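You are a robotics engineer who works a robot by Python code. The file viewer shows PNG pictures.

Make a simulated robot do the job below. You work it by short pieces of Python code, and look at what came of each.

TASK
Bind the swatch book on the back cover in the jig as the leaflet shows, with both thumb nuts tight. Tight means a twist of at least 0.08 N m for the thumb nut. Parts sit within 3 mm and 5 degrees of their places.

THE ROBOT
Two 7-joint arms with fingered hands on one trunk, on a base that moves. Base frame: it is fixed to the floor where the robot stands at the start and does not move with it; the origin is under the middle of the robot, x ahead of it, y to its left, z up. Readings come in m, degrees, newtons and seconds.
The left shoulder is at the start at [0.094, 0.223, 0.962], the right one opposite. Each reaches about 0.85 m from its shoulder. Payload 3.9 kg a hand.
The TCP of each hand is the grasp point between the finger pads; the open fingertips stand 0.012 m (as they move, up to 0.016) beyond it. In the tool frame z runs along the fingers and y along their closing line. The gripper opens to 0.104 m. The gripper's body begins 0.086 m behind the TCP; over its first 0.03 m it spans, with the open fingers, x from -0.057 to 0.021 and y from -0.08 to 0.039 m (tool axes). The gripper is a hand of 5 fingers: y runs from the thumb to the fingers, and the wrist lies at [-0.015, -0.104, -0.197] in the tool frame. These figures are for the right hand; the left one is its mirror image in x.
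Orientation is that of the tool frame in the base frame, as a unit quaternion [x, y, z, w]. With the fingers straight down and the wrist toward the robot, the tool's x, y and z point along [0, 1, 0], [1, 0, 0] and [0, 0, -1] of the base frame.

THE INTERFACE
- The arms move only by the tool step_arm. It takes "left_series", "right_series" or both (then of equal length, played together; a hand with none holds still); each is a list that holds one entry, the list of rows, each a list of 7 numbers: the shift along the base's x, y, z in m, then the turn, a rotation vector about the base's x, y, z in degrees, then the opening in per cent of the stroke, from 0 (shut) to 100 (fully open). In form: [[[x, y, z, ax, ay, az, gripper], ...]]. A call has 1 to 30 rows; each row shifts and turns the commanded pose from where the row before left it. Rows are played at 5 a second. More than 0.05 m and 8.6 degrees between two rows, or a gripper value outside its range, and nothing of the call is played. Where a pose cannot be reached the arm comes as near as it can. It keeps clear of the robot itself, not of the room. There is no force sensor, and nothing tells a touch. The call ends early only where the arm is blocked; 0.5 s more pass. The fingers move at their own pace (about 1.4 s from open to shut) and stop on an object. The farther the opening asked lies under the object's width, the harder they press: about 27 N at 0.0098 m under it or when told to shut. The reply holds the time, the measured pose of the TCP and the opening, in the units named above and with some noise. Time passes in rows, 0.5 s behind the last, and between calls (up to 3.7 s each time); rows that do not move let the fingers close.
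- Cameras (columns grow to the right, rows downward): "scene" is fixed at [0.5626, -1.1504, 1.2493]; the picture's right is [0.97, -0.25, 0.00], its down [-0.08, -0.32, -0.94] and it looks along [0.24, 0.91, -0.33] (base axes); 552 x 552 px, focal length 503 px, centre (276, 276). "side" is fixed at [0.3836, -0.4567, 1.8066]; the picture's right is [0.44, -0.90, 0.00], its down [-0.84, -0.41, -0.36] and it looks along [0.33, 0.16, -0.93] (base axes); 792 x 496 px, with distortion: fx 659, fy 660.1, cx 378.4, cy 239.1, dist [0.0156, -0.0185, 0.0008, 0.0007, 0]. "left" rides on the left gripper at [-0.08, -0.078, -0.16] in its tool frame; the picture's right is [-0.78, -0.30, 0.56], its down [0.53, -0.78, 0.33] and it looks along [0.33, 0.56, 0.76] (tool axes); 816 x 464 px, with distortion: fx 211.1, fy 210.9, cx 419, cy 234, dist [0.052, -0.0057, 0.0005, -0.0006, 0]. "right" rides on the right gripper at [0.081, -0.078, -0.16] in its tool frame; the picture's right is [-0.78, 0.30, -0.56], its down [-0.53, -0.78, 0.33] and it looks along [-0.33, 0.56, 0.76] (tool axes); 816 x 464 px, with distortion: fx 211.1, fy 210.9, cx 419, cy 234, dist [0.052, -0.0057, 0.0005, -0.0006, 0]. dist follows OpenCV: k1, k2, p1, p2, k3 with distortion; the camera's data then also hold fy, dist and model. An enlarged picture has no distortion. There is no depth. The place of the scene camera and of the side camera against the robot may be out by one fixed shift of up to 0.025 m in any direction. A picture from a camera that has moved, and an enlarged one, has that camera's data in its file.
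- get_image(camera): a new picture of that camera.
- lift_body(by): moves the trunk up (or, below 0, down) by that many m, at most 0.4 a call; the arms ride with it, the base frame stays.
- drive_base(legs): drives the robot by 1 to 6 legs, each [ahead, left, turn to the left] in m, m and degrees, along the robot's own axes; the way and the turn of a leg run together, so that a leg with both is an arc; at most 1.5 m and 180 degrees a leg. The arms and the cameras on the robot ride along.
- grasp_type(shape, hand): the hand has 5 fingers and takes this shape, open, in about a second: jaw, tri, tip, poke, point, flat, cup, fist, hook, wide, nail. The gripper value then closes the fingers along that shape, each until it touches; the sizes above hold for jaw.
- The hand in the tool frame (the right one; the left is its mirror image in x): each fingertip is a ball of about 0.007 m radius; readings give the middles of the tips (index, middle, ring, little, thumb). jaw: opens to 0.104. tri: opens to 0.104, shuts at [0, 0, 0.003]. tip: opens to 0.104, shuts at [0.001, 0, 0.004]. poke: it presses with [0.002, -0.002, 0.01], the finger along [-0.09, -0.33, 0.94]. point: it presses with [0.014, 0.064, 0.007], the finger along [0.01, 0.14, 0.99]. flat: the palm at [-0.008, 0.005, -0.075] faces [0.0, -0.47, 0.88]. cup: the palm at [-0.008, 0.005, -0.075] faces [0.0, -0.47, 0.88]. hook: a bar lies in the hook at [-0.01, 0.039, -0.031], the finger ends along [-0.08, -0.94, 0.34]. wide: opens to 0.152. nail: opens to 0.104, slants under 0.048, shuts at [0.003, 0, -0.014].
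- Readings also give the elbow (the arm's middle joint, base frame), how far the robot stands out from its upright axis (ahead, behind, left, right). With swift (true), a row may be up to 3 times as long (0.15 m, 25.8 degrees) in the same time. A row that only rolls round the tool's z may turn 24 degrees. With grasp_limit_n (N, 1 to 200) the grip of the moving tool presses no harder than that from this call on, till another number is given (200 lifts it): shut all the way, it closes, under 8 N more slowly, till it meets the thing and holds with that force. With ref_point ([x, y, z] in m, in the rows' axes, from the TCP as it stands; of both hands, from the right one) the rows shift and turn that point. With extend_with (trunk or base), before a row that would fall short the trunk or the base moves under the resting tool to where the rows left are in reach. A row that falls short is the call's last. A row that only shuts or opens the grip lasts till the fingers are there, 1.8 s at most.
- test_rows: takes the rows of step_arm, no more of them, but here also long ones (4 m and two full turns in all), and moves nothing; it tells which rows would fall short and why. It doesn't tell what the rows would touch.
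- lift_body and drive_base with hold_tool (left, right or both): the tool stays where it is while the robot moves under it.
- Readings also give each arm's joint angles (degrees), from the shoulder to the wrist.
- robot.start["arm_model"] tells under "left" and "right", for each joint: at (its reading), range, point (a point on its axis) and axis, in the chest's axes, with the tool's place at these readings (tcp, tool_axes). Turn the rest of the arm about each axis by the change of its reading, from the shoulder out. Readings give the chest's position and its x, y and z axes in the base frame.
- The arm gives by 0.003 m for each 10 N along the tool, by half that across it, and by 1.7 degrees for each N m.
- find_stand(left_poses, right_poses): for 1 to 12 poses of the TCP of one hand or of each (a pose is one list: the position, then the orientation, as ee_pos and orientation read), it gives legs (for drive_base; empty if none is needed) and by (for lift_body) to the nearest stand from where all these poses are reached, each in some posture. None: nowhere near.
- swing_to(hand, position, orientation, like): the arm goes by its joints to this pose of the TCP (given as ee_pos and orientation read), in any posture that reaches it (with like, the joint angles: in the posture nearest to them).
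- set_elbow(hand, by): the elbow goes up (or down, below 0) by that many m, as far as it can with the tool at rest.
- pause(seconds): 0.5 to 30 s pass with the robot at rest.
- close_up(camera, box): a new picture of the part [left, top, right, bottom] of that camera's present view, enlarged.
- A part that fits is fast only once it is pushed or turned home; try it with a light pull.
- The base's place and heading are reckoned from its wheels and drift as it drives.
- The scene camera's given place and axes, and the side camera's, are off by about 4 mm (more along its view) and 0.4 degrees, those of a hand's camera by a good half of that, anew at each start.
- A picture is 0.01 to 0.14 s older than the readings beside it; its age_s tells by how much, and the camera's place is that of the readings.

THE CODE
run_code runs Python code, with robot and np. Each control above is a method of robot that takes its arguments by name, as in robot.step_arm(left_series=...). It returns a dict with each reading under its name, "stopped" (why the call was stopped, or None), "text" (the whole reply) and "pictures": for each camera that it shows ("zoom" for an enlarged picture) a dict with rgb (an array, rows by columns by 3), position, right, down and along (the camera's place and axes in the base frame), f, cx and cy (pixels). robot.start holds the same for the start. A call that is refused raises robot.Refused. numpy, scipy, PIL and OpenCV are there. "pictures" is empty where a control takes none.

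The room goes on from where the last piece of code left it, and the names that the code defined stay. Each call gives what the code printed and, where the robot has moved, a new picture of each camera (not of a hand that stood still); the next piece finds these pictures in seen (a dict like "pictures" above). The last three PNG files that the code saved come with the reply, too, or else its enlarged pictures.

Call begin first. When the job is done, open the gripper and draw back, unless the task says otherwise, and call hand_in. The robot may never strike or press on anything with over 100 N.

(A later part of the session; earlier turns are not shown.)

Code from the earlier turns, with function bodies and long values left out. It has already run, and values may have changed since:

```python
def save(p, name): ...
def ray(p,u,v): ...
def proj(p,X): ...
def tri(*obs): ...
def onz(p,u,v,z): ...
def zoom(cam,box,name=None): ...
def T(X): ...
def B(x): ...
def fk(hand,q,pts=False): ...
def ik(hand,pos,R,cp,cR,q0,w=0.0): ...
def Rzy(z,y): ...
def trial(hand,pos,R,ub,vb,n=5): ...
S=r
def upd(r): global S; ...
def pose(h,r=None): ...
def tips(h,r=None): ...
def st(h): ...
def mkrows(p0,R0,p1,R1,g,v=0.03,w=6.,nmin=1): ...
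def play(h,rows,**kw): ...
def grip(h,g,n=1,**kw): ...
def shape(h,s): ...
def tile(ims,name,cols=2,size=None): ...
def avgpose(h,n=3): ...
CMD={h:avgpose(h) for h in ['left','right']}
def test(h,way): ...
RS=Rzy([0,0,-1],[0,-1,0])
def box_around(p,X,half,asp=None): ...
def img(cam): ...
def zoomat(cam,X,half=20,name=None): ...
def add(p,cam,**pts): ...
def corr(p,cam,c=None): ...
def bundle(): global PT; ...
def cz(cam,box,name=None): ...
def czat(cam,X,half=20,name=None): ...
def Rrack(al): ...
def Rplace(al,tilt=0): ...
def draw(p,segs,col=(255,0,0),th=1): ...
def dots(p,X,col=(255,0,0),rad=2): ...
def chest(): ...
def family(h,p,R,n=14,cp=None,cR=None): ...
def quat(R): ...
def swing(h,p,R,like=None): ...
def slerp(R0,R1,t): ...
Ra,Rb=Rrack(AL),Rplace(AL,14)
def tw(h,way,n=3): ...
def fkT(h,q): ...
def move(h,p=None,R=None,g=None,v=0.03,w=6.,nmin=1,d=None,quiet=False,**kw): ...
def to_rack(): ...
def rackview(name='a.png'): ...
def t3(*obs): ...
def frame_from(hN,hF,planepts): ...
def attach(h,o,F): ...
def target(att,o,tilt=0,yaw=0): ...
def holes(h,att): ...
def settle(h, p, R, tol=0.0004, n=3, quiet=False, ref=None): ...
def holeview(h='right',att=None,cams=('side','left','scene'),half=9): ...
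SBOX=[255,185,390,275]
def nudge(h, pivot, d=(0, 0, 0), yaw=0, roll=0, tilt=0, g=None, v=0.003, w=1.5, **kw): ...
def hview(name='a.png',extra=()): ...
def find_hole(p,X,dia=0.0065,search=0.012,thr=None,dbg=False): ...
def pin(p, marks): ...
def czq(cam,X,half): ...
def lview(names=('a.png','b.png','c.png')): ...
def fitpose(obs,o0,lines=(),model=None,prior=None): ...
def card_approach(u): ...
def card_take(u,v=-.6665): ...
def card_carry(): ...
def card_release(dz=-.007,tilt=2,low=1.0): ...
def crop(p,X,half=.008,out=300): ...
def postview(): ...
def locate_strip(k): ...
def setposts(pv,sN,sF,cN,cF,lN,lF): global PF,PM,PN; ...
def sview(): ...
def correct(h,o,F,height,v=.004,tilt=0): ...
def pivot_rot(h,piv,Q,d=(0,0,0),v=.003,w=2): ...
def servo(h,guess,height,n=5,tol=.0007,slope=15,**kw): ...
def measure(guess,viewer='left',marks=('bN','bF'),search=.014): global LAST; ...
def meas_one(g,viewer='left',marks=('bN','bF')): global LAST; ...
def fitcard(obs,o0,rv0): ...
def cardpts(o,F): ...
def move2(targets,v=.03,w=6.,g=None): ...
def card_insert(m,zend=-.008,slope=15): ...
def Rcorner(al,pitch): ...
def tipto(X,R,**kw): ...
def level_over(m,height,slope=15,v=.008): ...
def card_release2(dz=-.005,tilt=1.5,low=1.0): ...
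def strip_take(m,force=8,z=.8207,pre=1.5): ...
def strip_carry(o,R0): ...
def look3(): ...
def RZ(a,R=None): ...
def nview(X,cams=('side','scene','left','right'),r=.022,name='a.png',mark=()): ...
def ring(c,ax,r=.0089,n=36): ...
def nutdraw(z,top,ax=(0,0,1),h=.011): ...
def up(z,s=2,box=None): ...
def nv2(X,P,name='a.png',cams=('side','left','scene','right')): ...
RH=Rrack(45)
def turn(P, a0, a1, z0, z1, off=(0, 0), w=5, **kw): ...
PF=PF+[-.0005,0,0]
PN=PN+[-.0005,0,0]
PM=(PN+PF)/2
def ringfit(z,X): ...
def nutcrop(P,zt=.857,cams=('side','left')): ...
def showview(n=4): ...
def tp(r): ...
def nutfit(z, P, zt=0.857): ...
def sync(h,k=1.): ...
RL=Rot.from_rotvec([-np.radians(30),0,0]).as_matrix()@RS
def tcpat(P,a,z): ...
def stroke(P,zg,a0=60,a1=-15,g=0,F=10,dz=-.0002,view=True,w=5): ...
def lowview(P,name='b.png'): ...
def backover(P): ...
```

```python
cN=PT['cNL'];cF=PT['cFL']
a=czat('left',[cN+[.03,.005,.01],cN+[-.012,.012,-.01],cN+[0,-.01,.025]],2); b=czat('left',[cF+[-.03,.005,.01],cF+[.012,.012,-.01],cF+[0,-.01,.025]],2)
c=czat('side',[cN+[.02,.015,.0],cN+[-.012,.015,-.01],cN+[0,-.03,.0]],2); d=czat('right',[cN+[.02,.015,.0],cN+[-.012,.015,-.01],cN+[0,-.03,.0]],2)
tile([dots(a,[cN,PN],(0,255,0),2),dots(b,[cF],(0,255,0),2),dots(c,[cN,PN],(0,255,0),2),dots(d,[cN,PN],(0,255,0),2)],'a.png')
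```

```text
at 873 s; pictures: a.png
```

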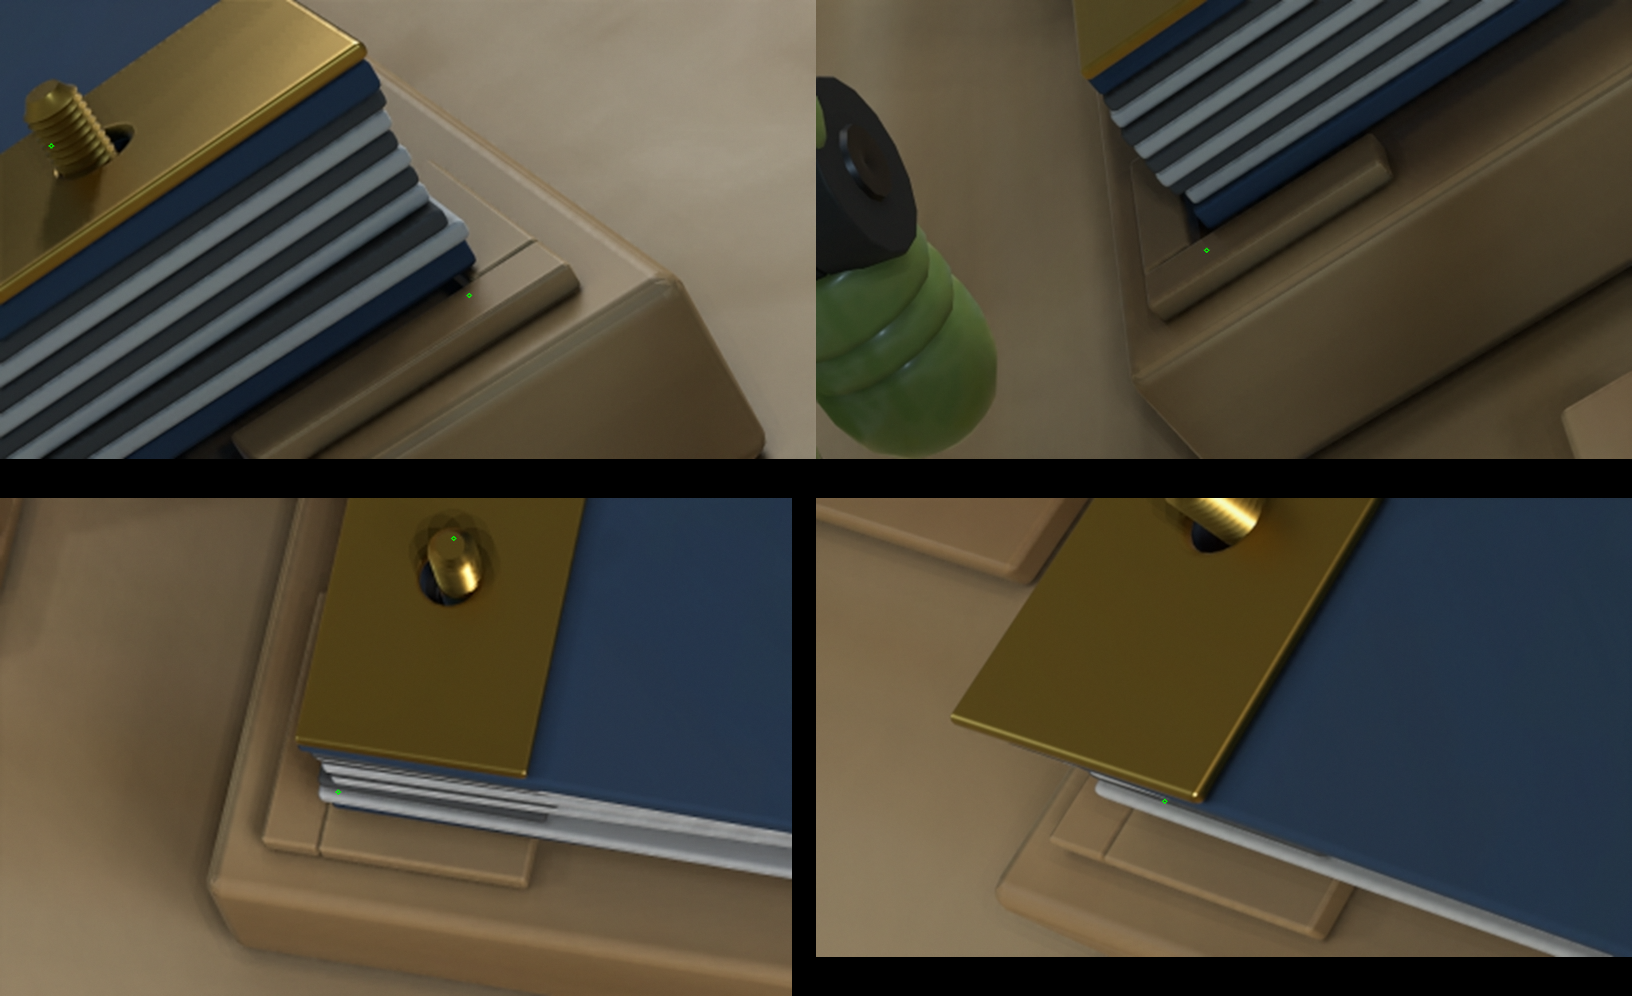

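```python
move('right',d=[0,0,.03],v=.006,quiet=True)
move('right',[.60,-.60,.95],RH,g=12,quiet=True)
move('right',[.64,-.74,.96],Ra,quiet=True)
cz('scene',[165,285,270,370],'a.png'); cz('side',SBOX,'b.png')
z=czat('left',[PF+[.03,0,.01],PF+[.03,0,-.035],PN+[-.03,0,.01],PN+[-.03,.015,-.035]],3)
z2=czat('right',[PT['cNR']+[-.015,0,0],PT['cFR']+[.015,0,0],PT['cNR']+[0,-.015,-.015],PT['cFR']+[0,0.02,.02]],3); tile([z,z2],'c.png',cols=1)
```

```text
at 878 s; pictures: scene, right, side, a.png, b.png, c.png
```

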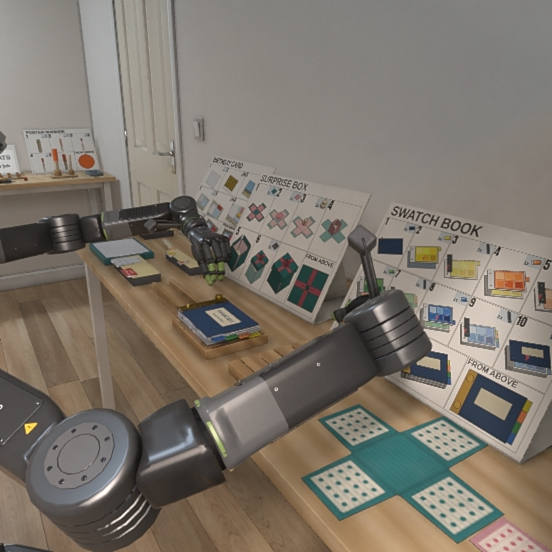

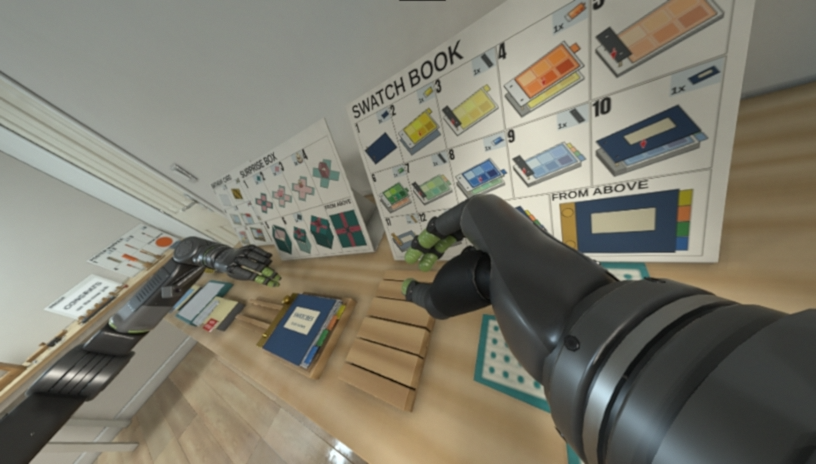

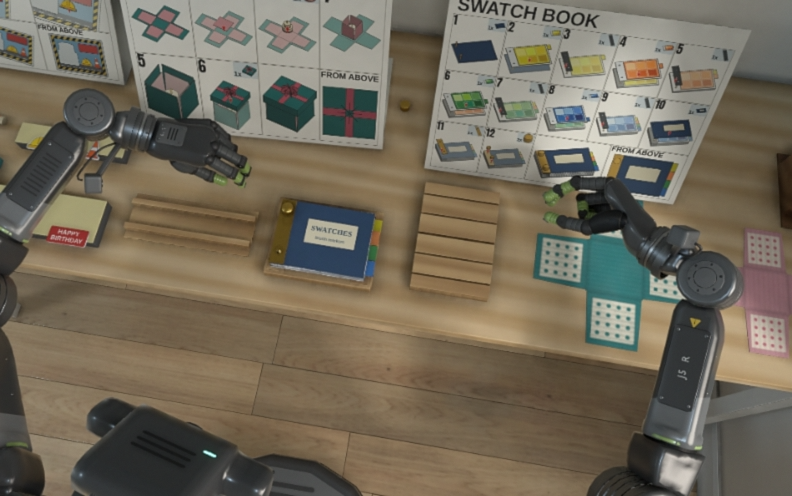

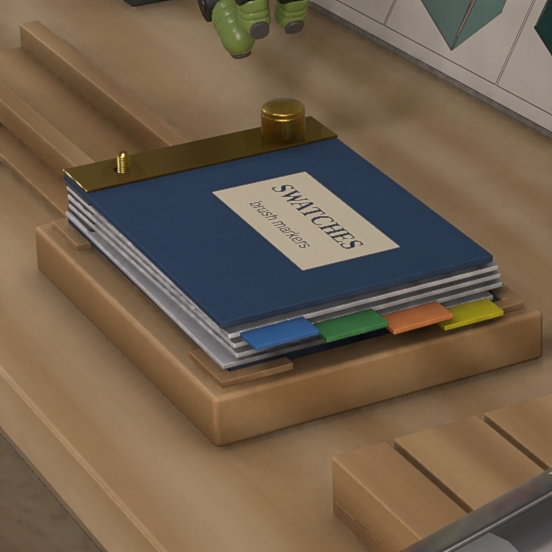

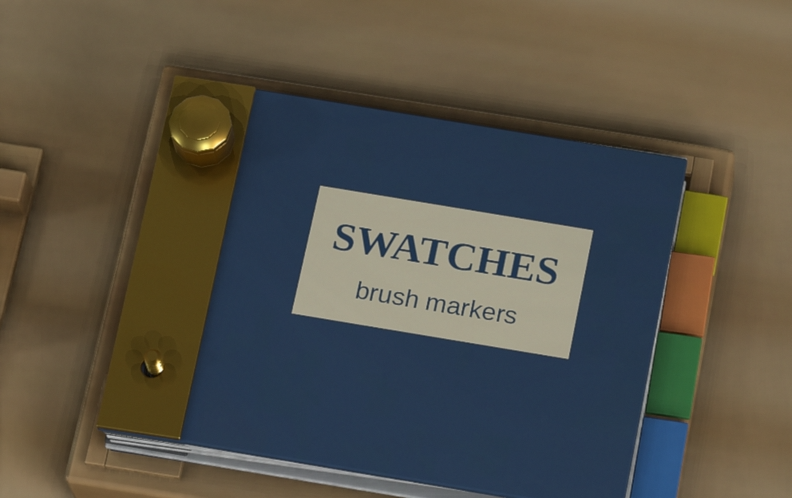

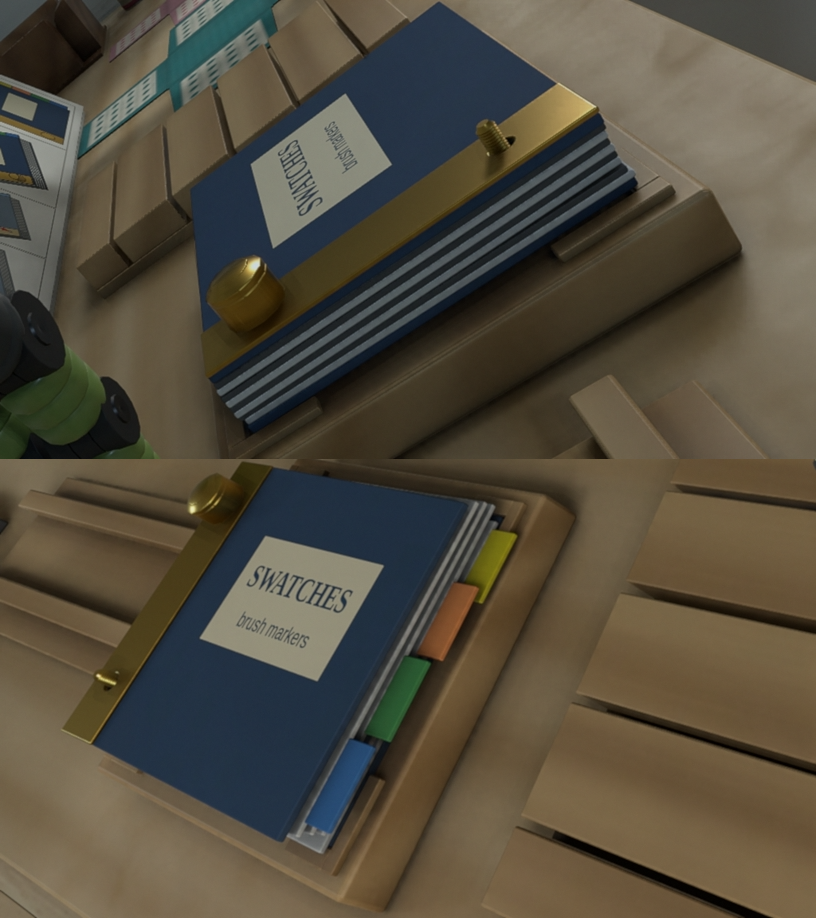

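```python
move('left',[.62,-.27,.92],RS,quiet=True); sync('left',.8)
shape('left','point')
tipto([.520,-.354,.88],RS,quiet=True); sync('left',.8)
tipto([.520,-.354,.8295],RS,v=.008); print(tips('left')[0])
def edgeview():
    cN=PT['cNL']
    a=czat('left',[cN+[.035,.005,.02],cN+[-.025,.012,-.01],cN+[0,-.03,.025]],2); c=czat('side',[cN+[.03,.015,.0],cN+[-.025,.015,-.01],cN+[0,-.03,.0]],2); d=czat('scene',[cN+[.03,.015,.03],cN+[-.025,.015,-.01],cN+[0,-.03,.0]],2)
    return a,c,d
tile(edgeview(),'a.png')
```

```text
left at [ 0.5349 -0.2911  0.837 ] err mm [ 0.9 -1.1  0.5] deg [-0.1  0.   0.2] open 0.096 q [117.  40. -90.  98. 119. -63. -36.]
[ 0.5207 -0.3536  0.8363]
at 885 s; pictures: scene, left, side, a.png
```

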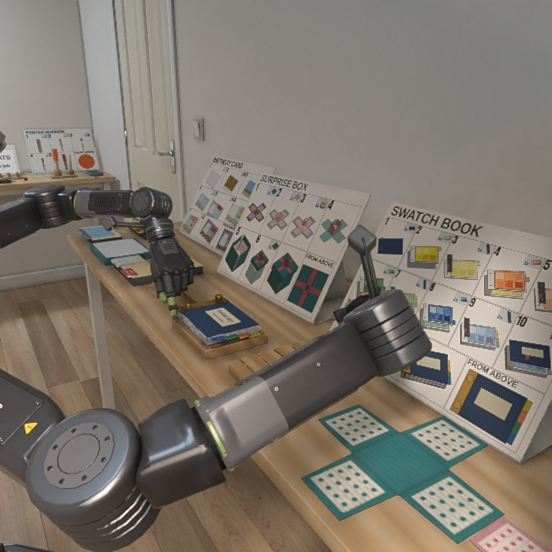

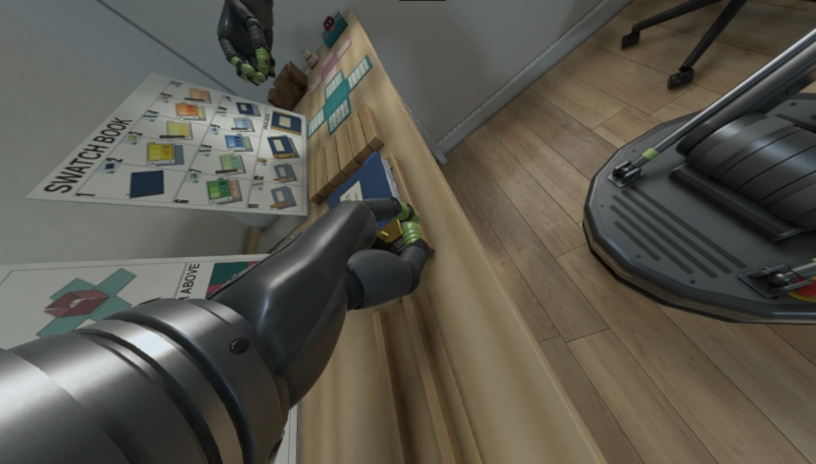

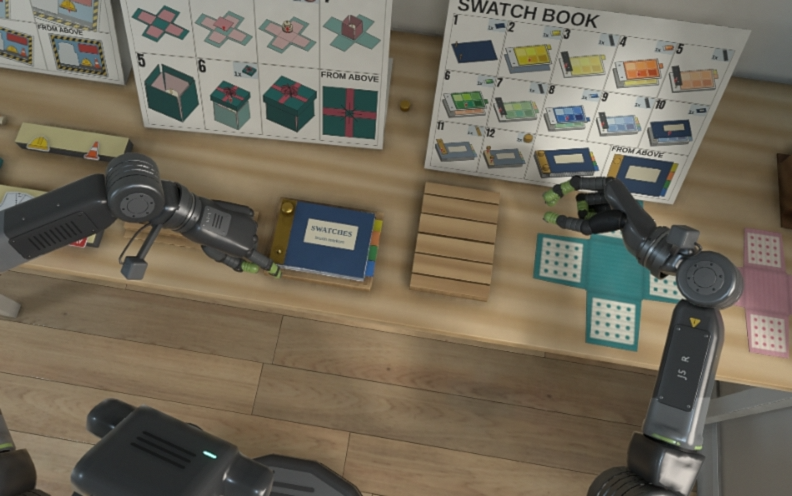

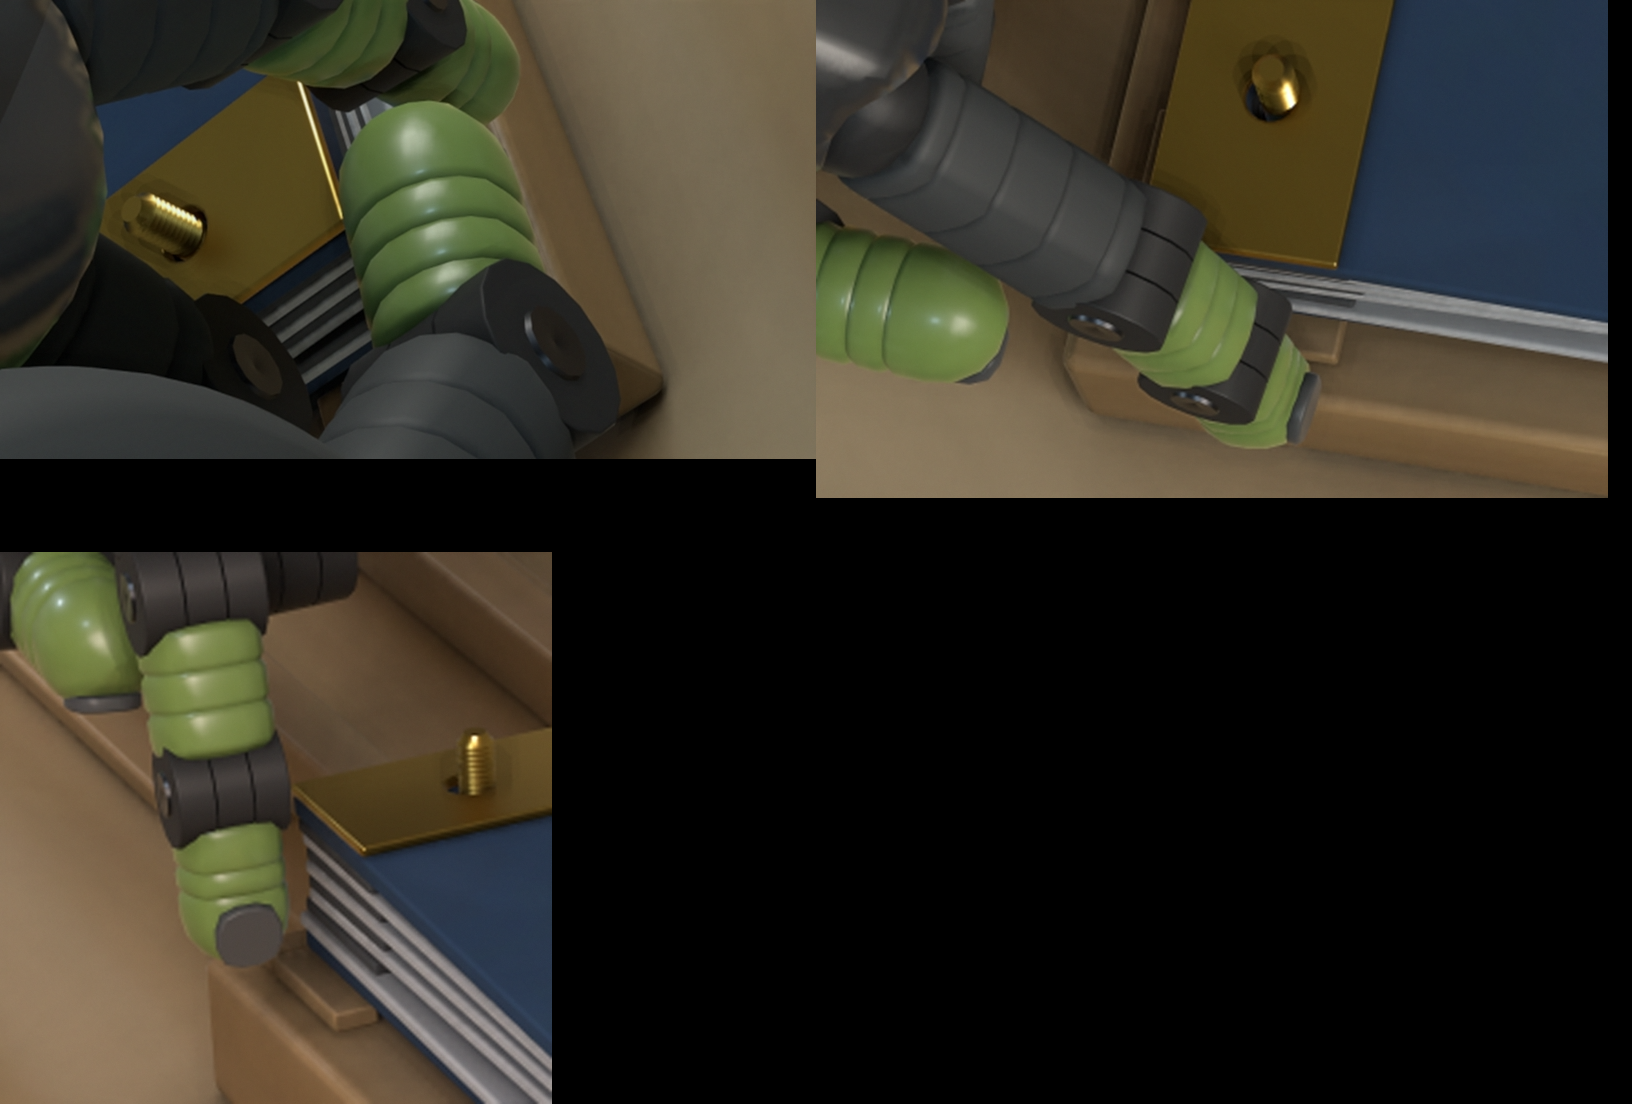

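```python
ims=[]
for u in (.526,.528,.5298):
    tipto([u,-.354,.8295],RS,v=.0015,quiet=True); print(tips('left')[0]); ims.append(edgeview()[2])
tipto([.522,-.354,.8295],RS,v=.003,quiet=True); e=edgeview(); ims.append(e[2])
tile(ims,'a.png'); tile(e[:2],'b.png',cols=1)
```

```text
[ 0.5255 -0.352   0.8354]
[ 0.5279 -0.3521  0.8348]
[ 0.5306 -0.3521  0.8343]
at 889 s; pictures: scene, left, side, a.png, b.png
```

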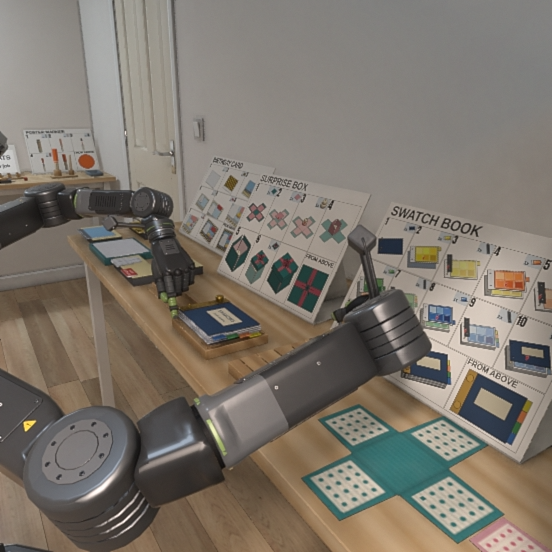

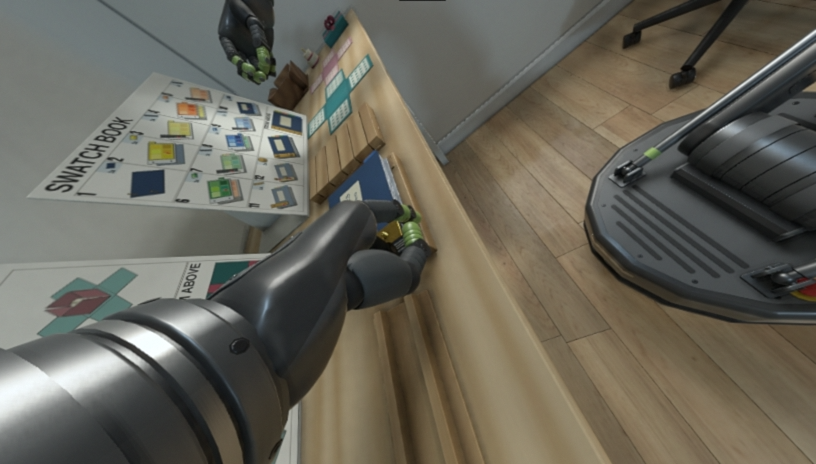

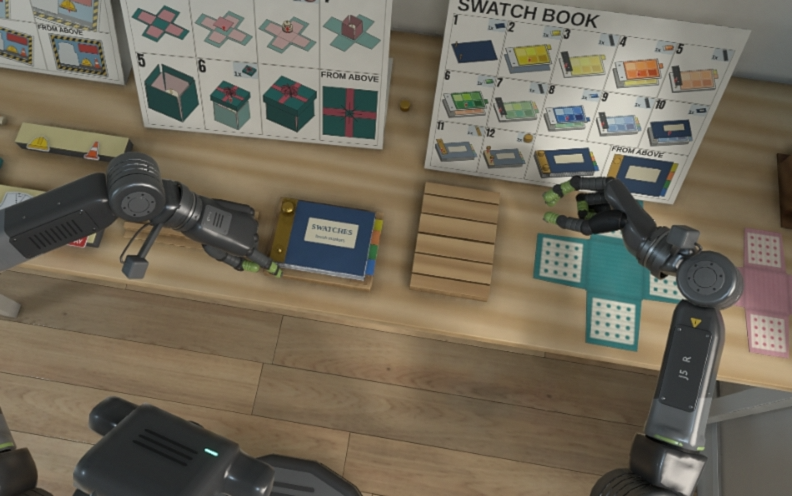

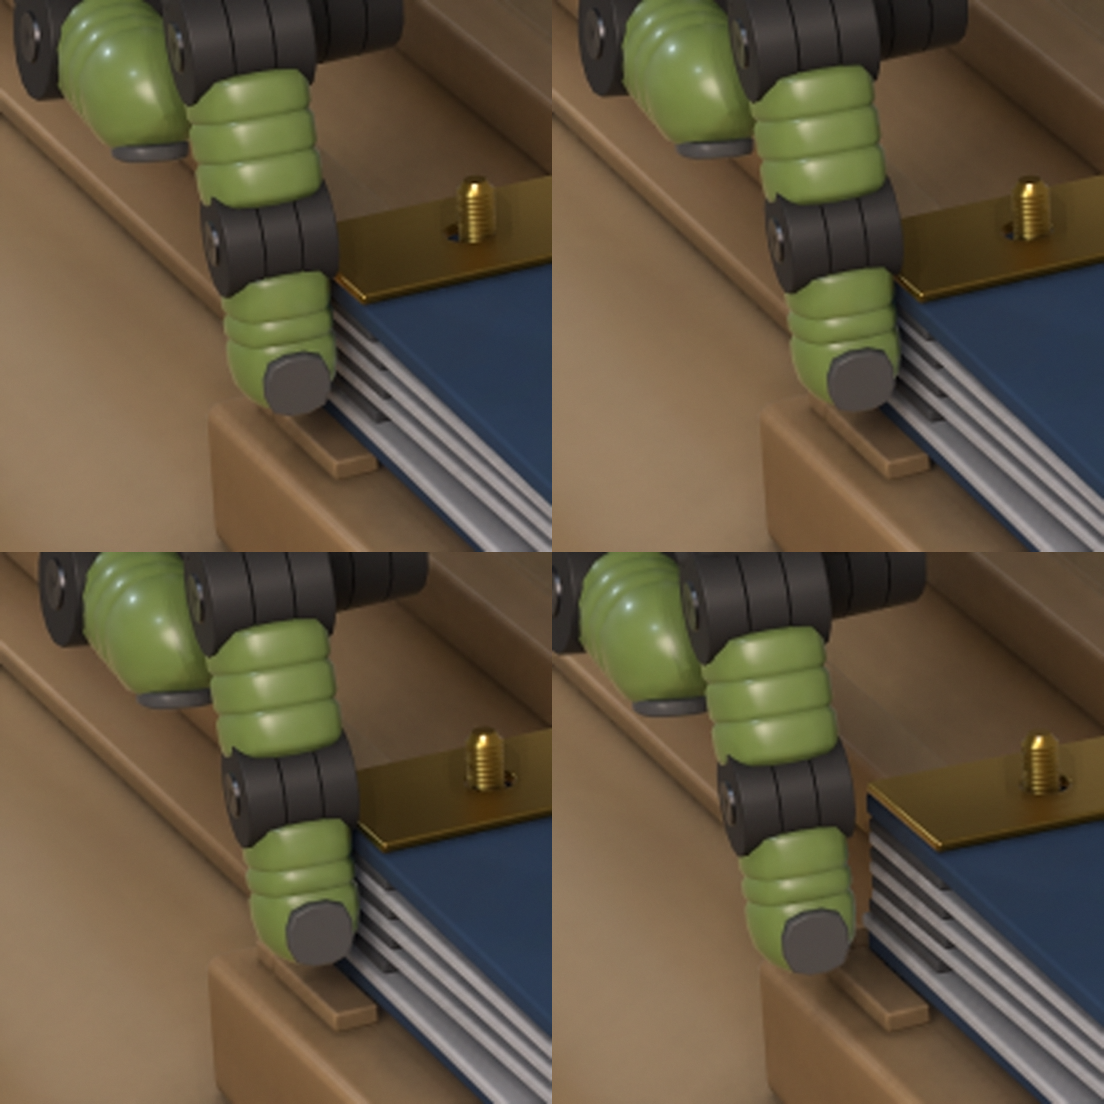

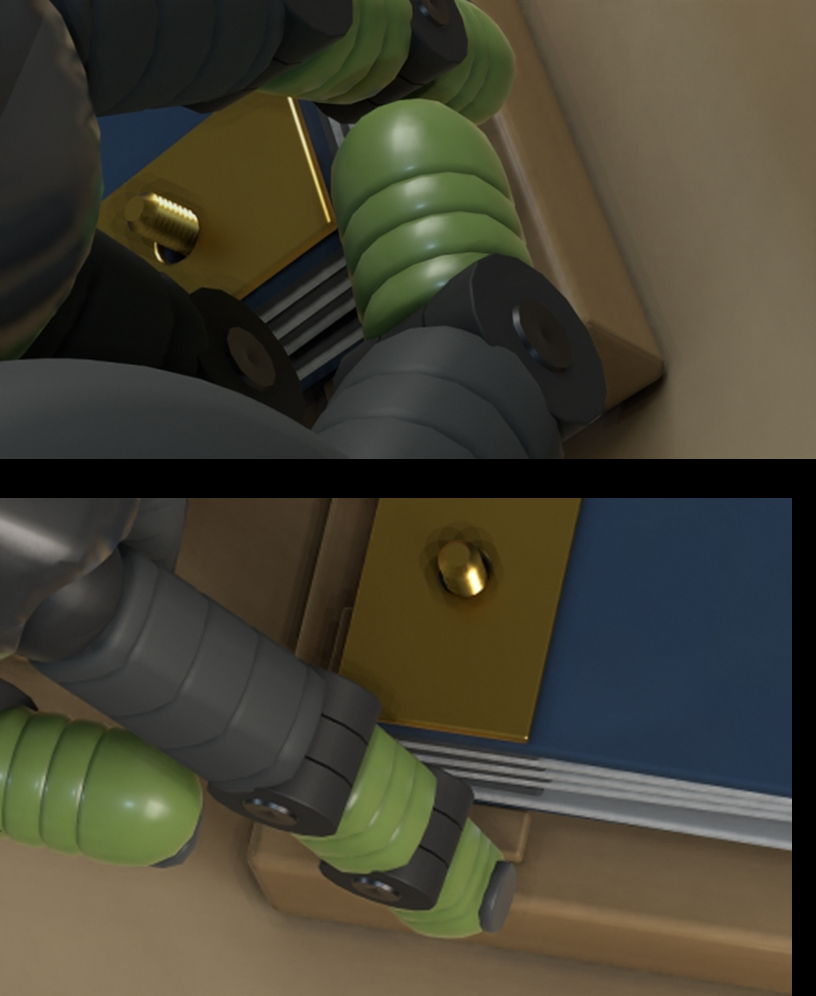

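```python
tipto([.520,-.354,.89],RS,quiet=True)
move('left',[.64,-.26,.90],RS,quiet=True)
move('left',[.66,-.25,.86],RL,quiet=True)
def cornerview():
    cN=PT['cNL'];cF=PT['cFL']
    a=czat('left',[cN+[.03,.005,.01],cN+[-.012,.012,-.01],cN+[0,-.01,.025]],2); b=czat('left',[cF+[-.03,.005,.01],cF+[.012,.012,-.01],cF+[0,-.01,.025]],2)
    c=czat('side',[cN+[.02,.015,.0],cN+[-.012,.015,-.01],cN+[0,-.03,.0]],2); d=czat('scene',[cN+[.03,.015,.03],cN+[-.025,.015,-.01],cN+[0,-.03,.0]],2)
    tile([dots(a,[cN,PN],(0,255,0),2),dots(b,[cF],(0,255,0),2),dots(c,[cN,PN],(0,255,0),2),dots(d,[cN,PN],(0,255,0),2)],'a.png'); return a,b,c,d
cv=cornerview(); cz('scene',[165,285,270,370],'b.png');
```

```text
at 893 s; pictures: scene, left, side, a.png, b.png
```

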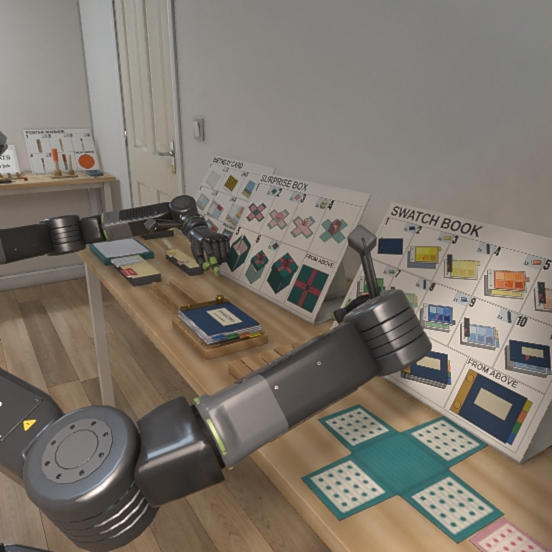

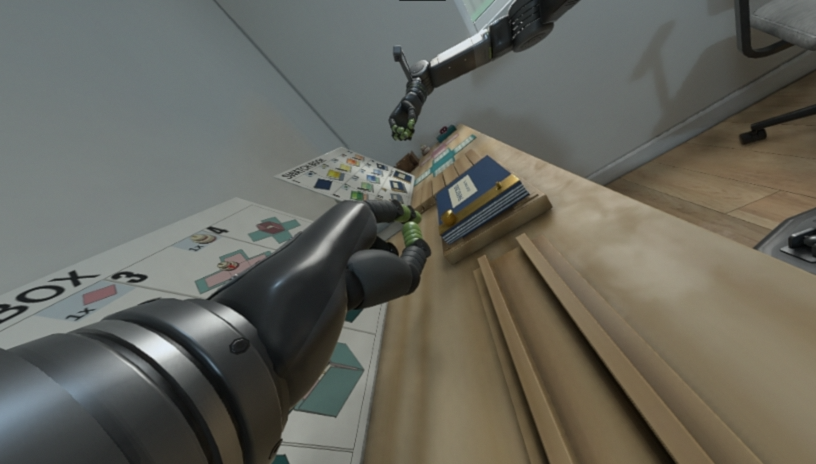

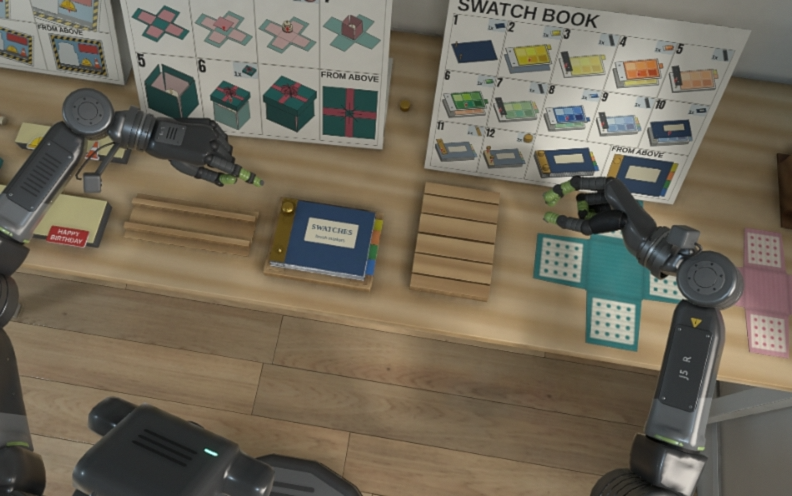

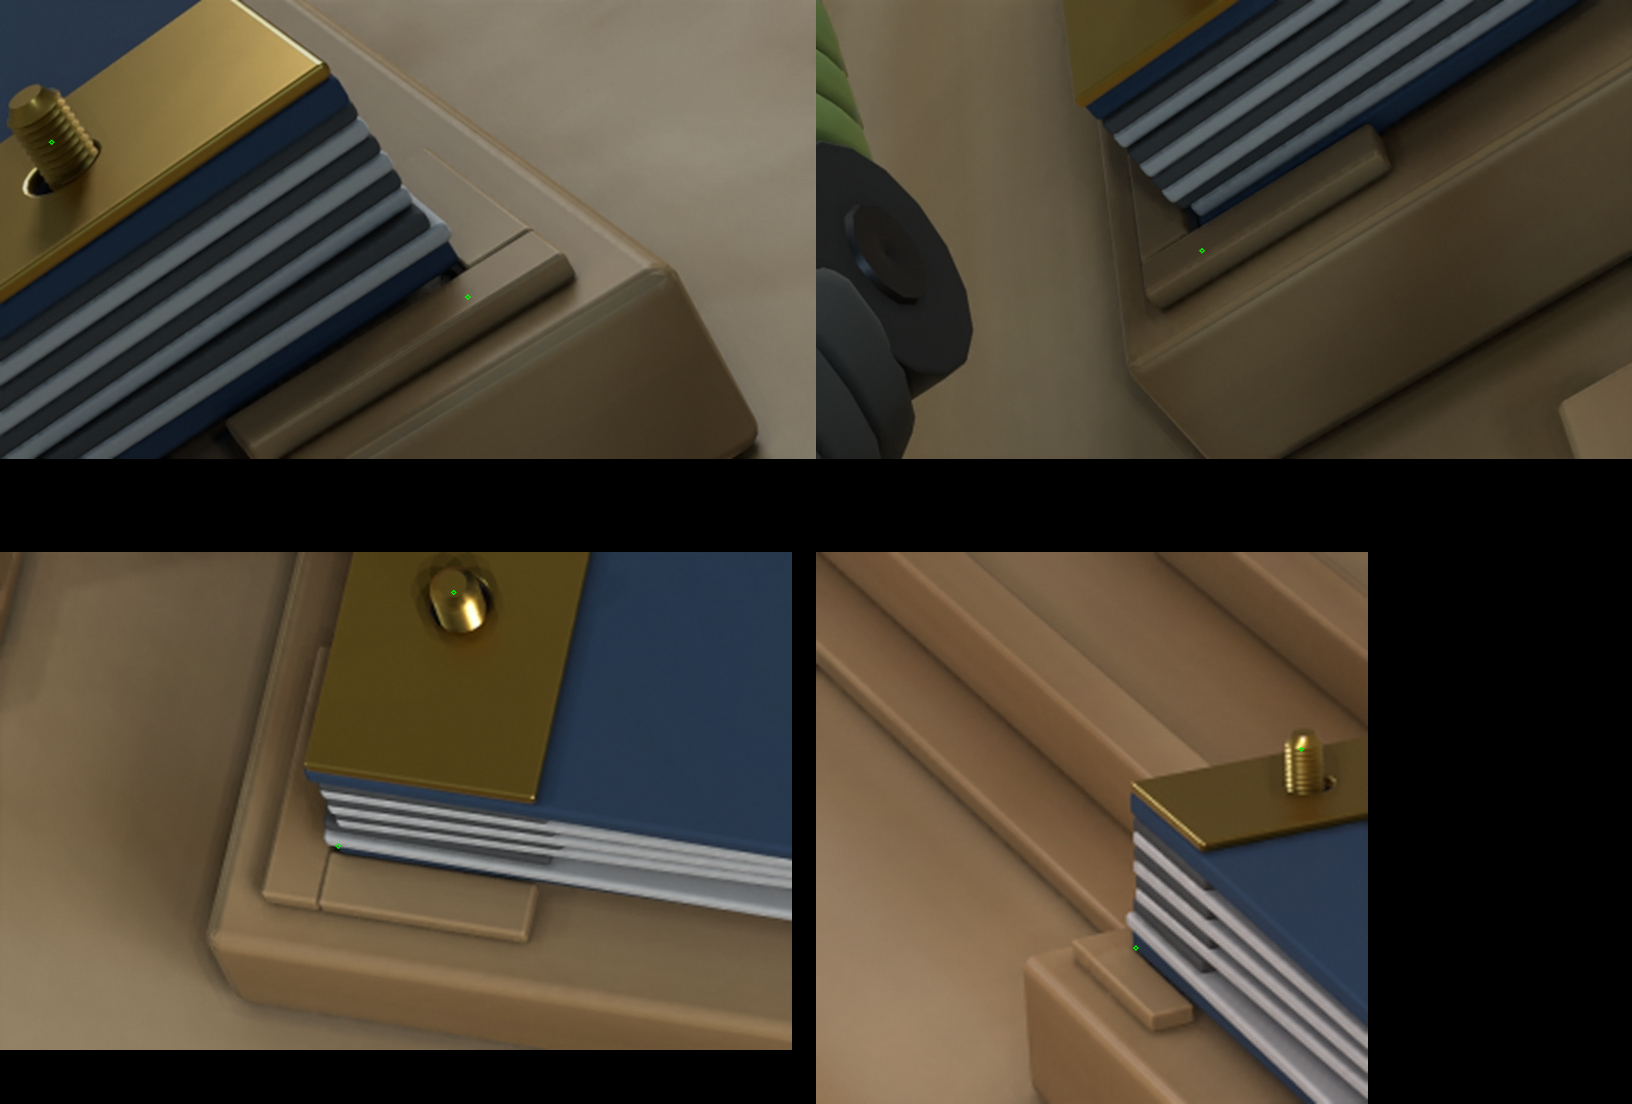

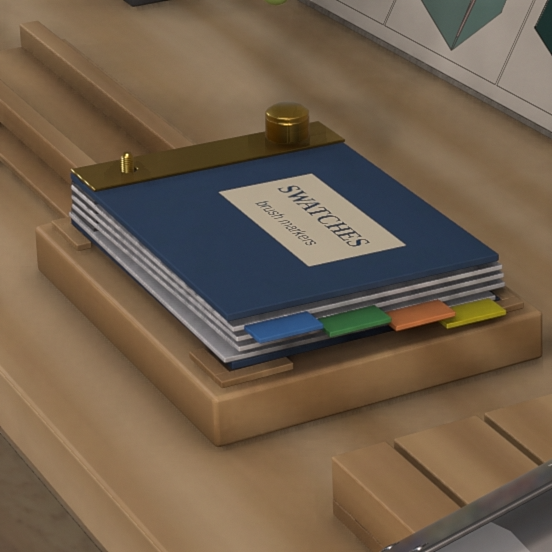

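```python
cR=PT['cNR']; cFR=PT['cFR']
a=czat('side',[cR+[.02,.035,.0],cR+[-.015,-.015,-.01],cR+[0,-.015,.02]],2); b=czat('scene',[cR+[.03,.03,.02],cR+[-.015,-.015,-.01],cR+[-.01,.04,.0]],2)
c=czat('right',[cR+[.03,.03,.02],cR+[-.015,-.015,-.01],cR+[-.01,.04,.0]],2); d=czat('right',[cFR+[-.03,.03,.02],cFR+[.015,-.015,-.01],cFR+[.01,.03,.0]],2)
tile([dots(a,[cR],(0,255,0),2),dots(b,[cR],(0,255,0),2),dots(c,[cR],(0,255,0),2),dots(d,[cFR],(0,255,0),2)],'a.png')
```

```text
at 893 s; pictures: a.png
```

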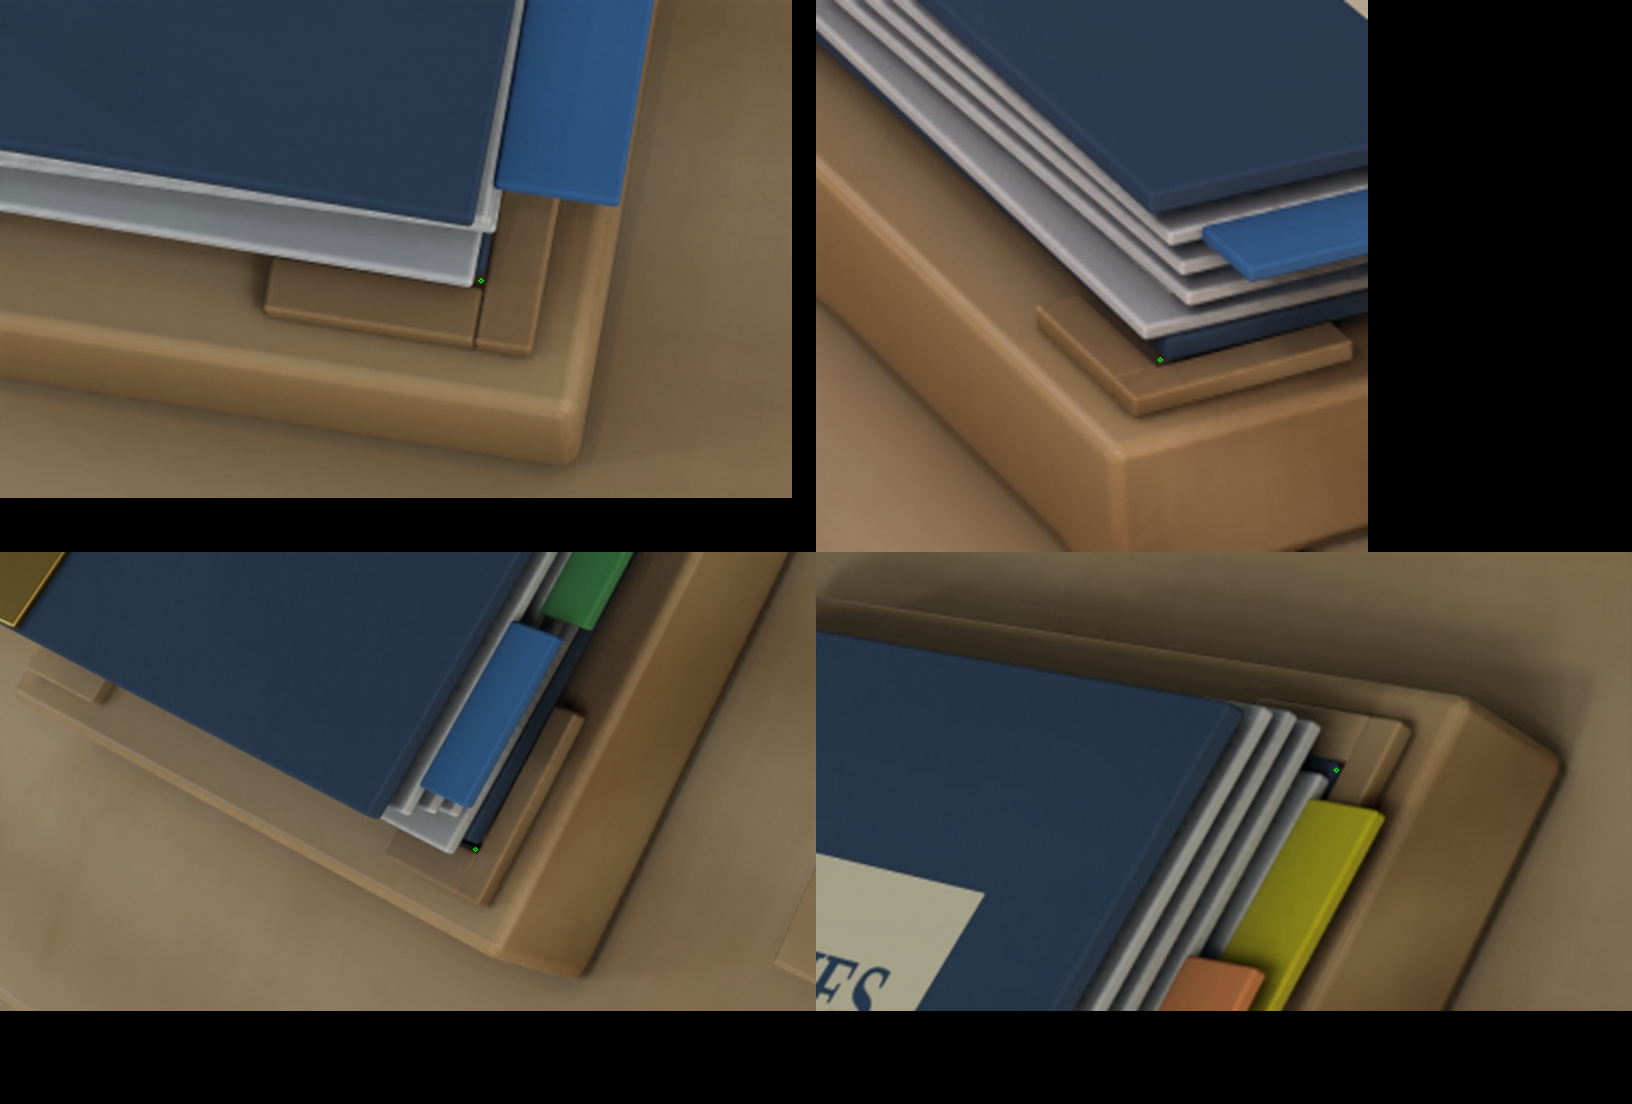

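```python
move('left',[.62,-.27,.92],RS,quiet=True)
ims=[]
def scv(): return czat('scene',[PT['cNL']+[.03,.015,.035],PT['cNL']+[-.025,.015,-.01],PT['cNR']+[0.02,-.01,-.01]],2)
tipto([.520,-.377,.88],RS,quiet=True); sync('left',.8)
tipto([.521,-.377,.8235],RS,v=.008); print(tips('left')[0]); ims.append(scv())
tipto([.528,-.377,.8235],RS,v=.002,quiet=True)
tipto([.5308,-.377,.8235],RS,v=.001,quiet=True); print(tips('left')[0]); ims.append(scv())
tipto([.522,-.377,.8235],RS,v=.003,quiet=True); ims.append(scv())
tile(ims,'a.png',cols=3)
```

```text
left at [ 0.5355 -0.3115  0.8306] err mm [0.5 1.5 0.1] deg [-0.2  0.1  0.4] open 0.0002 q [118.  37. -92.  98. 118. -61. -34.]
[ 0.5215 -0.374   0.8301]
[ 0.5291 -0.3735  0.8314]
at 900 s; pictures: scene, left, side, a.png
```

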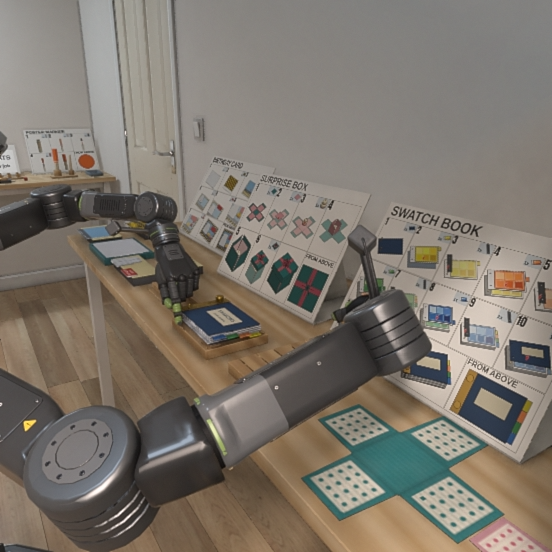

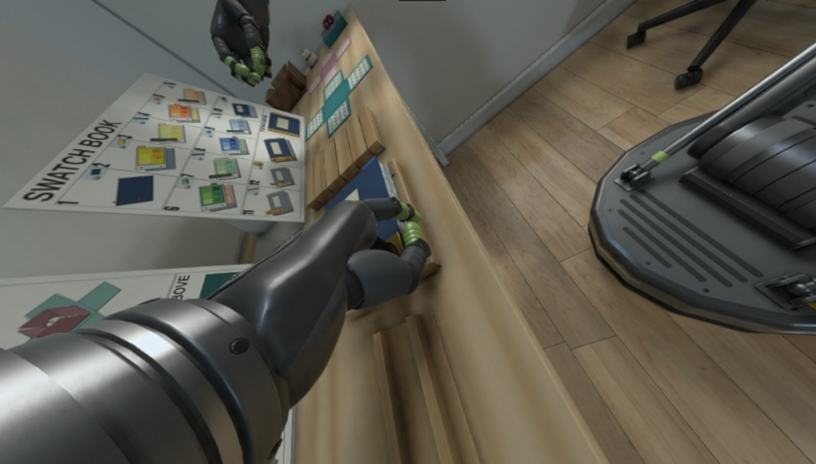

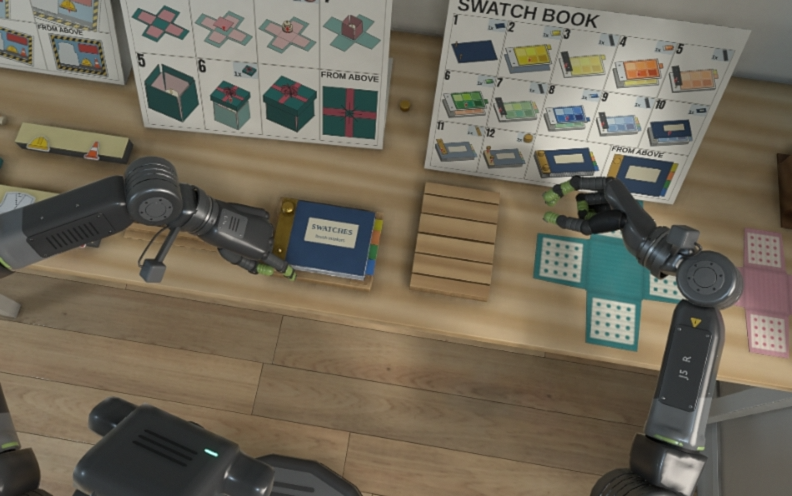

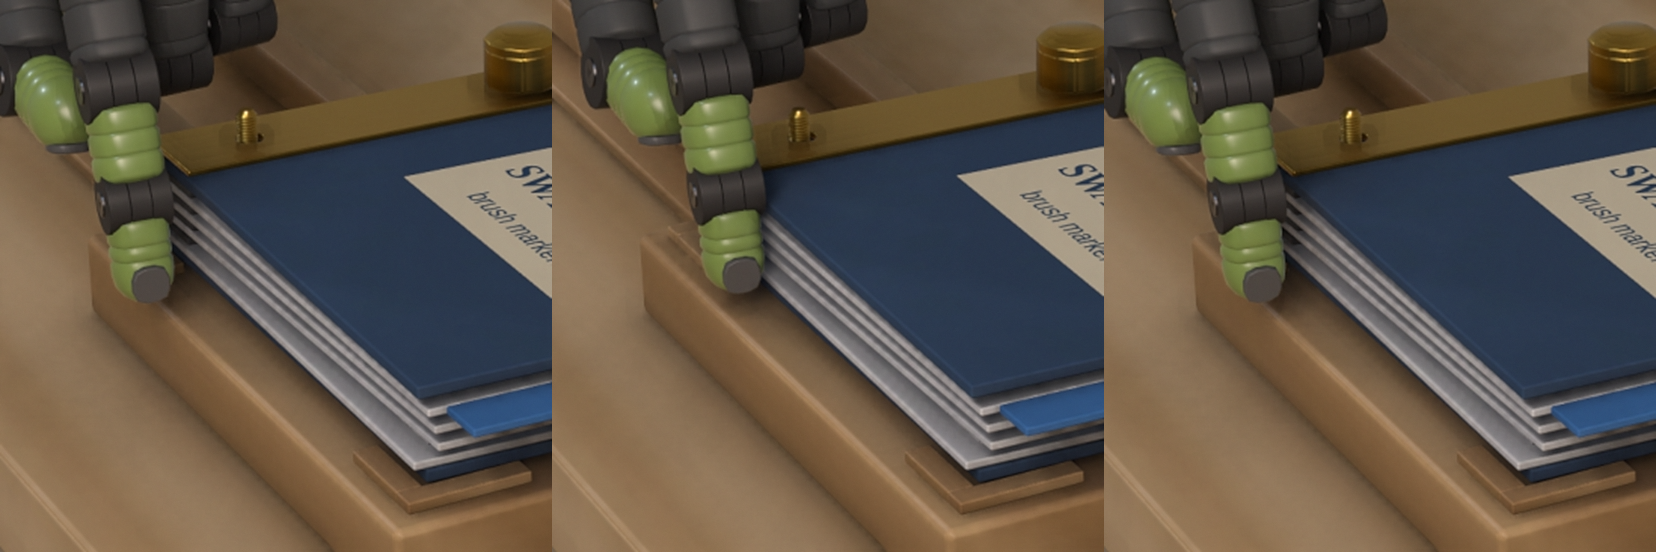

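```python
ims=[]
tipto([.529,-.377,.8235],RS,v=.003,quiet=True)
tipto([.5328,-.377,.8232],RS,v=.001,quiet=True); print(tips('left')[0],S['left_fingertips'][0]); ims.append(scv())
tipto([.522,-.377,.8232],RS,v=.003,quiet=True); ims.append(scv())
tile(ims,'a.png',cols=2)
```

```text
[ 0.5313 -0.3761  0.8303] [-0.015, 0.0645, 0.0]
at 904 s; pictures: scene, side, a.png
```

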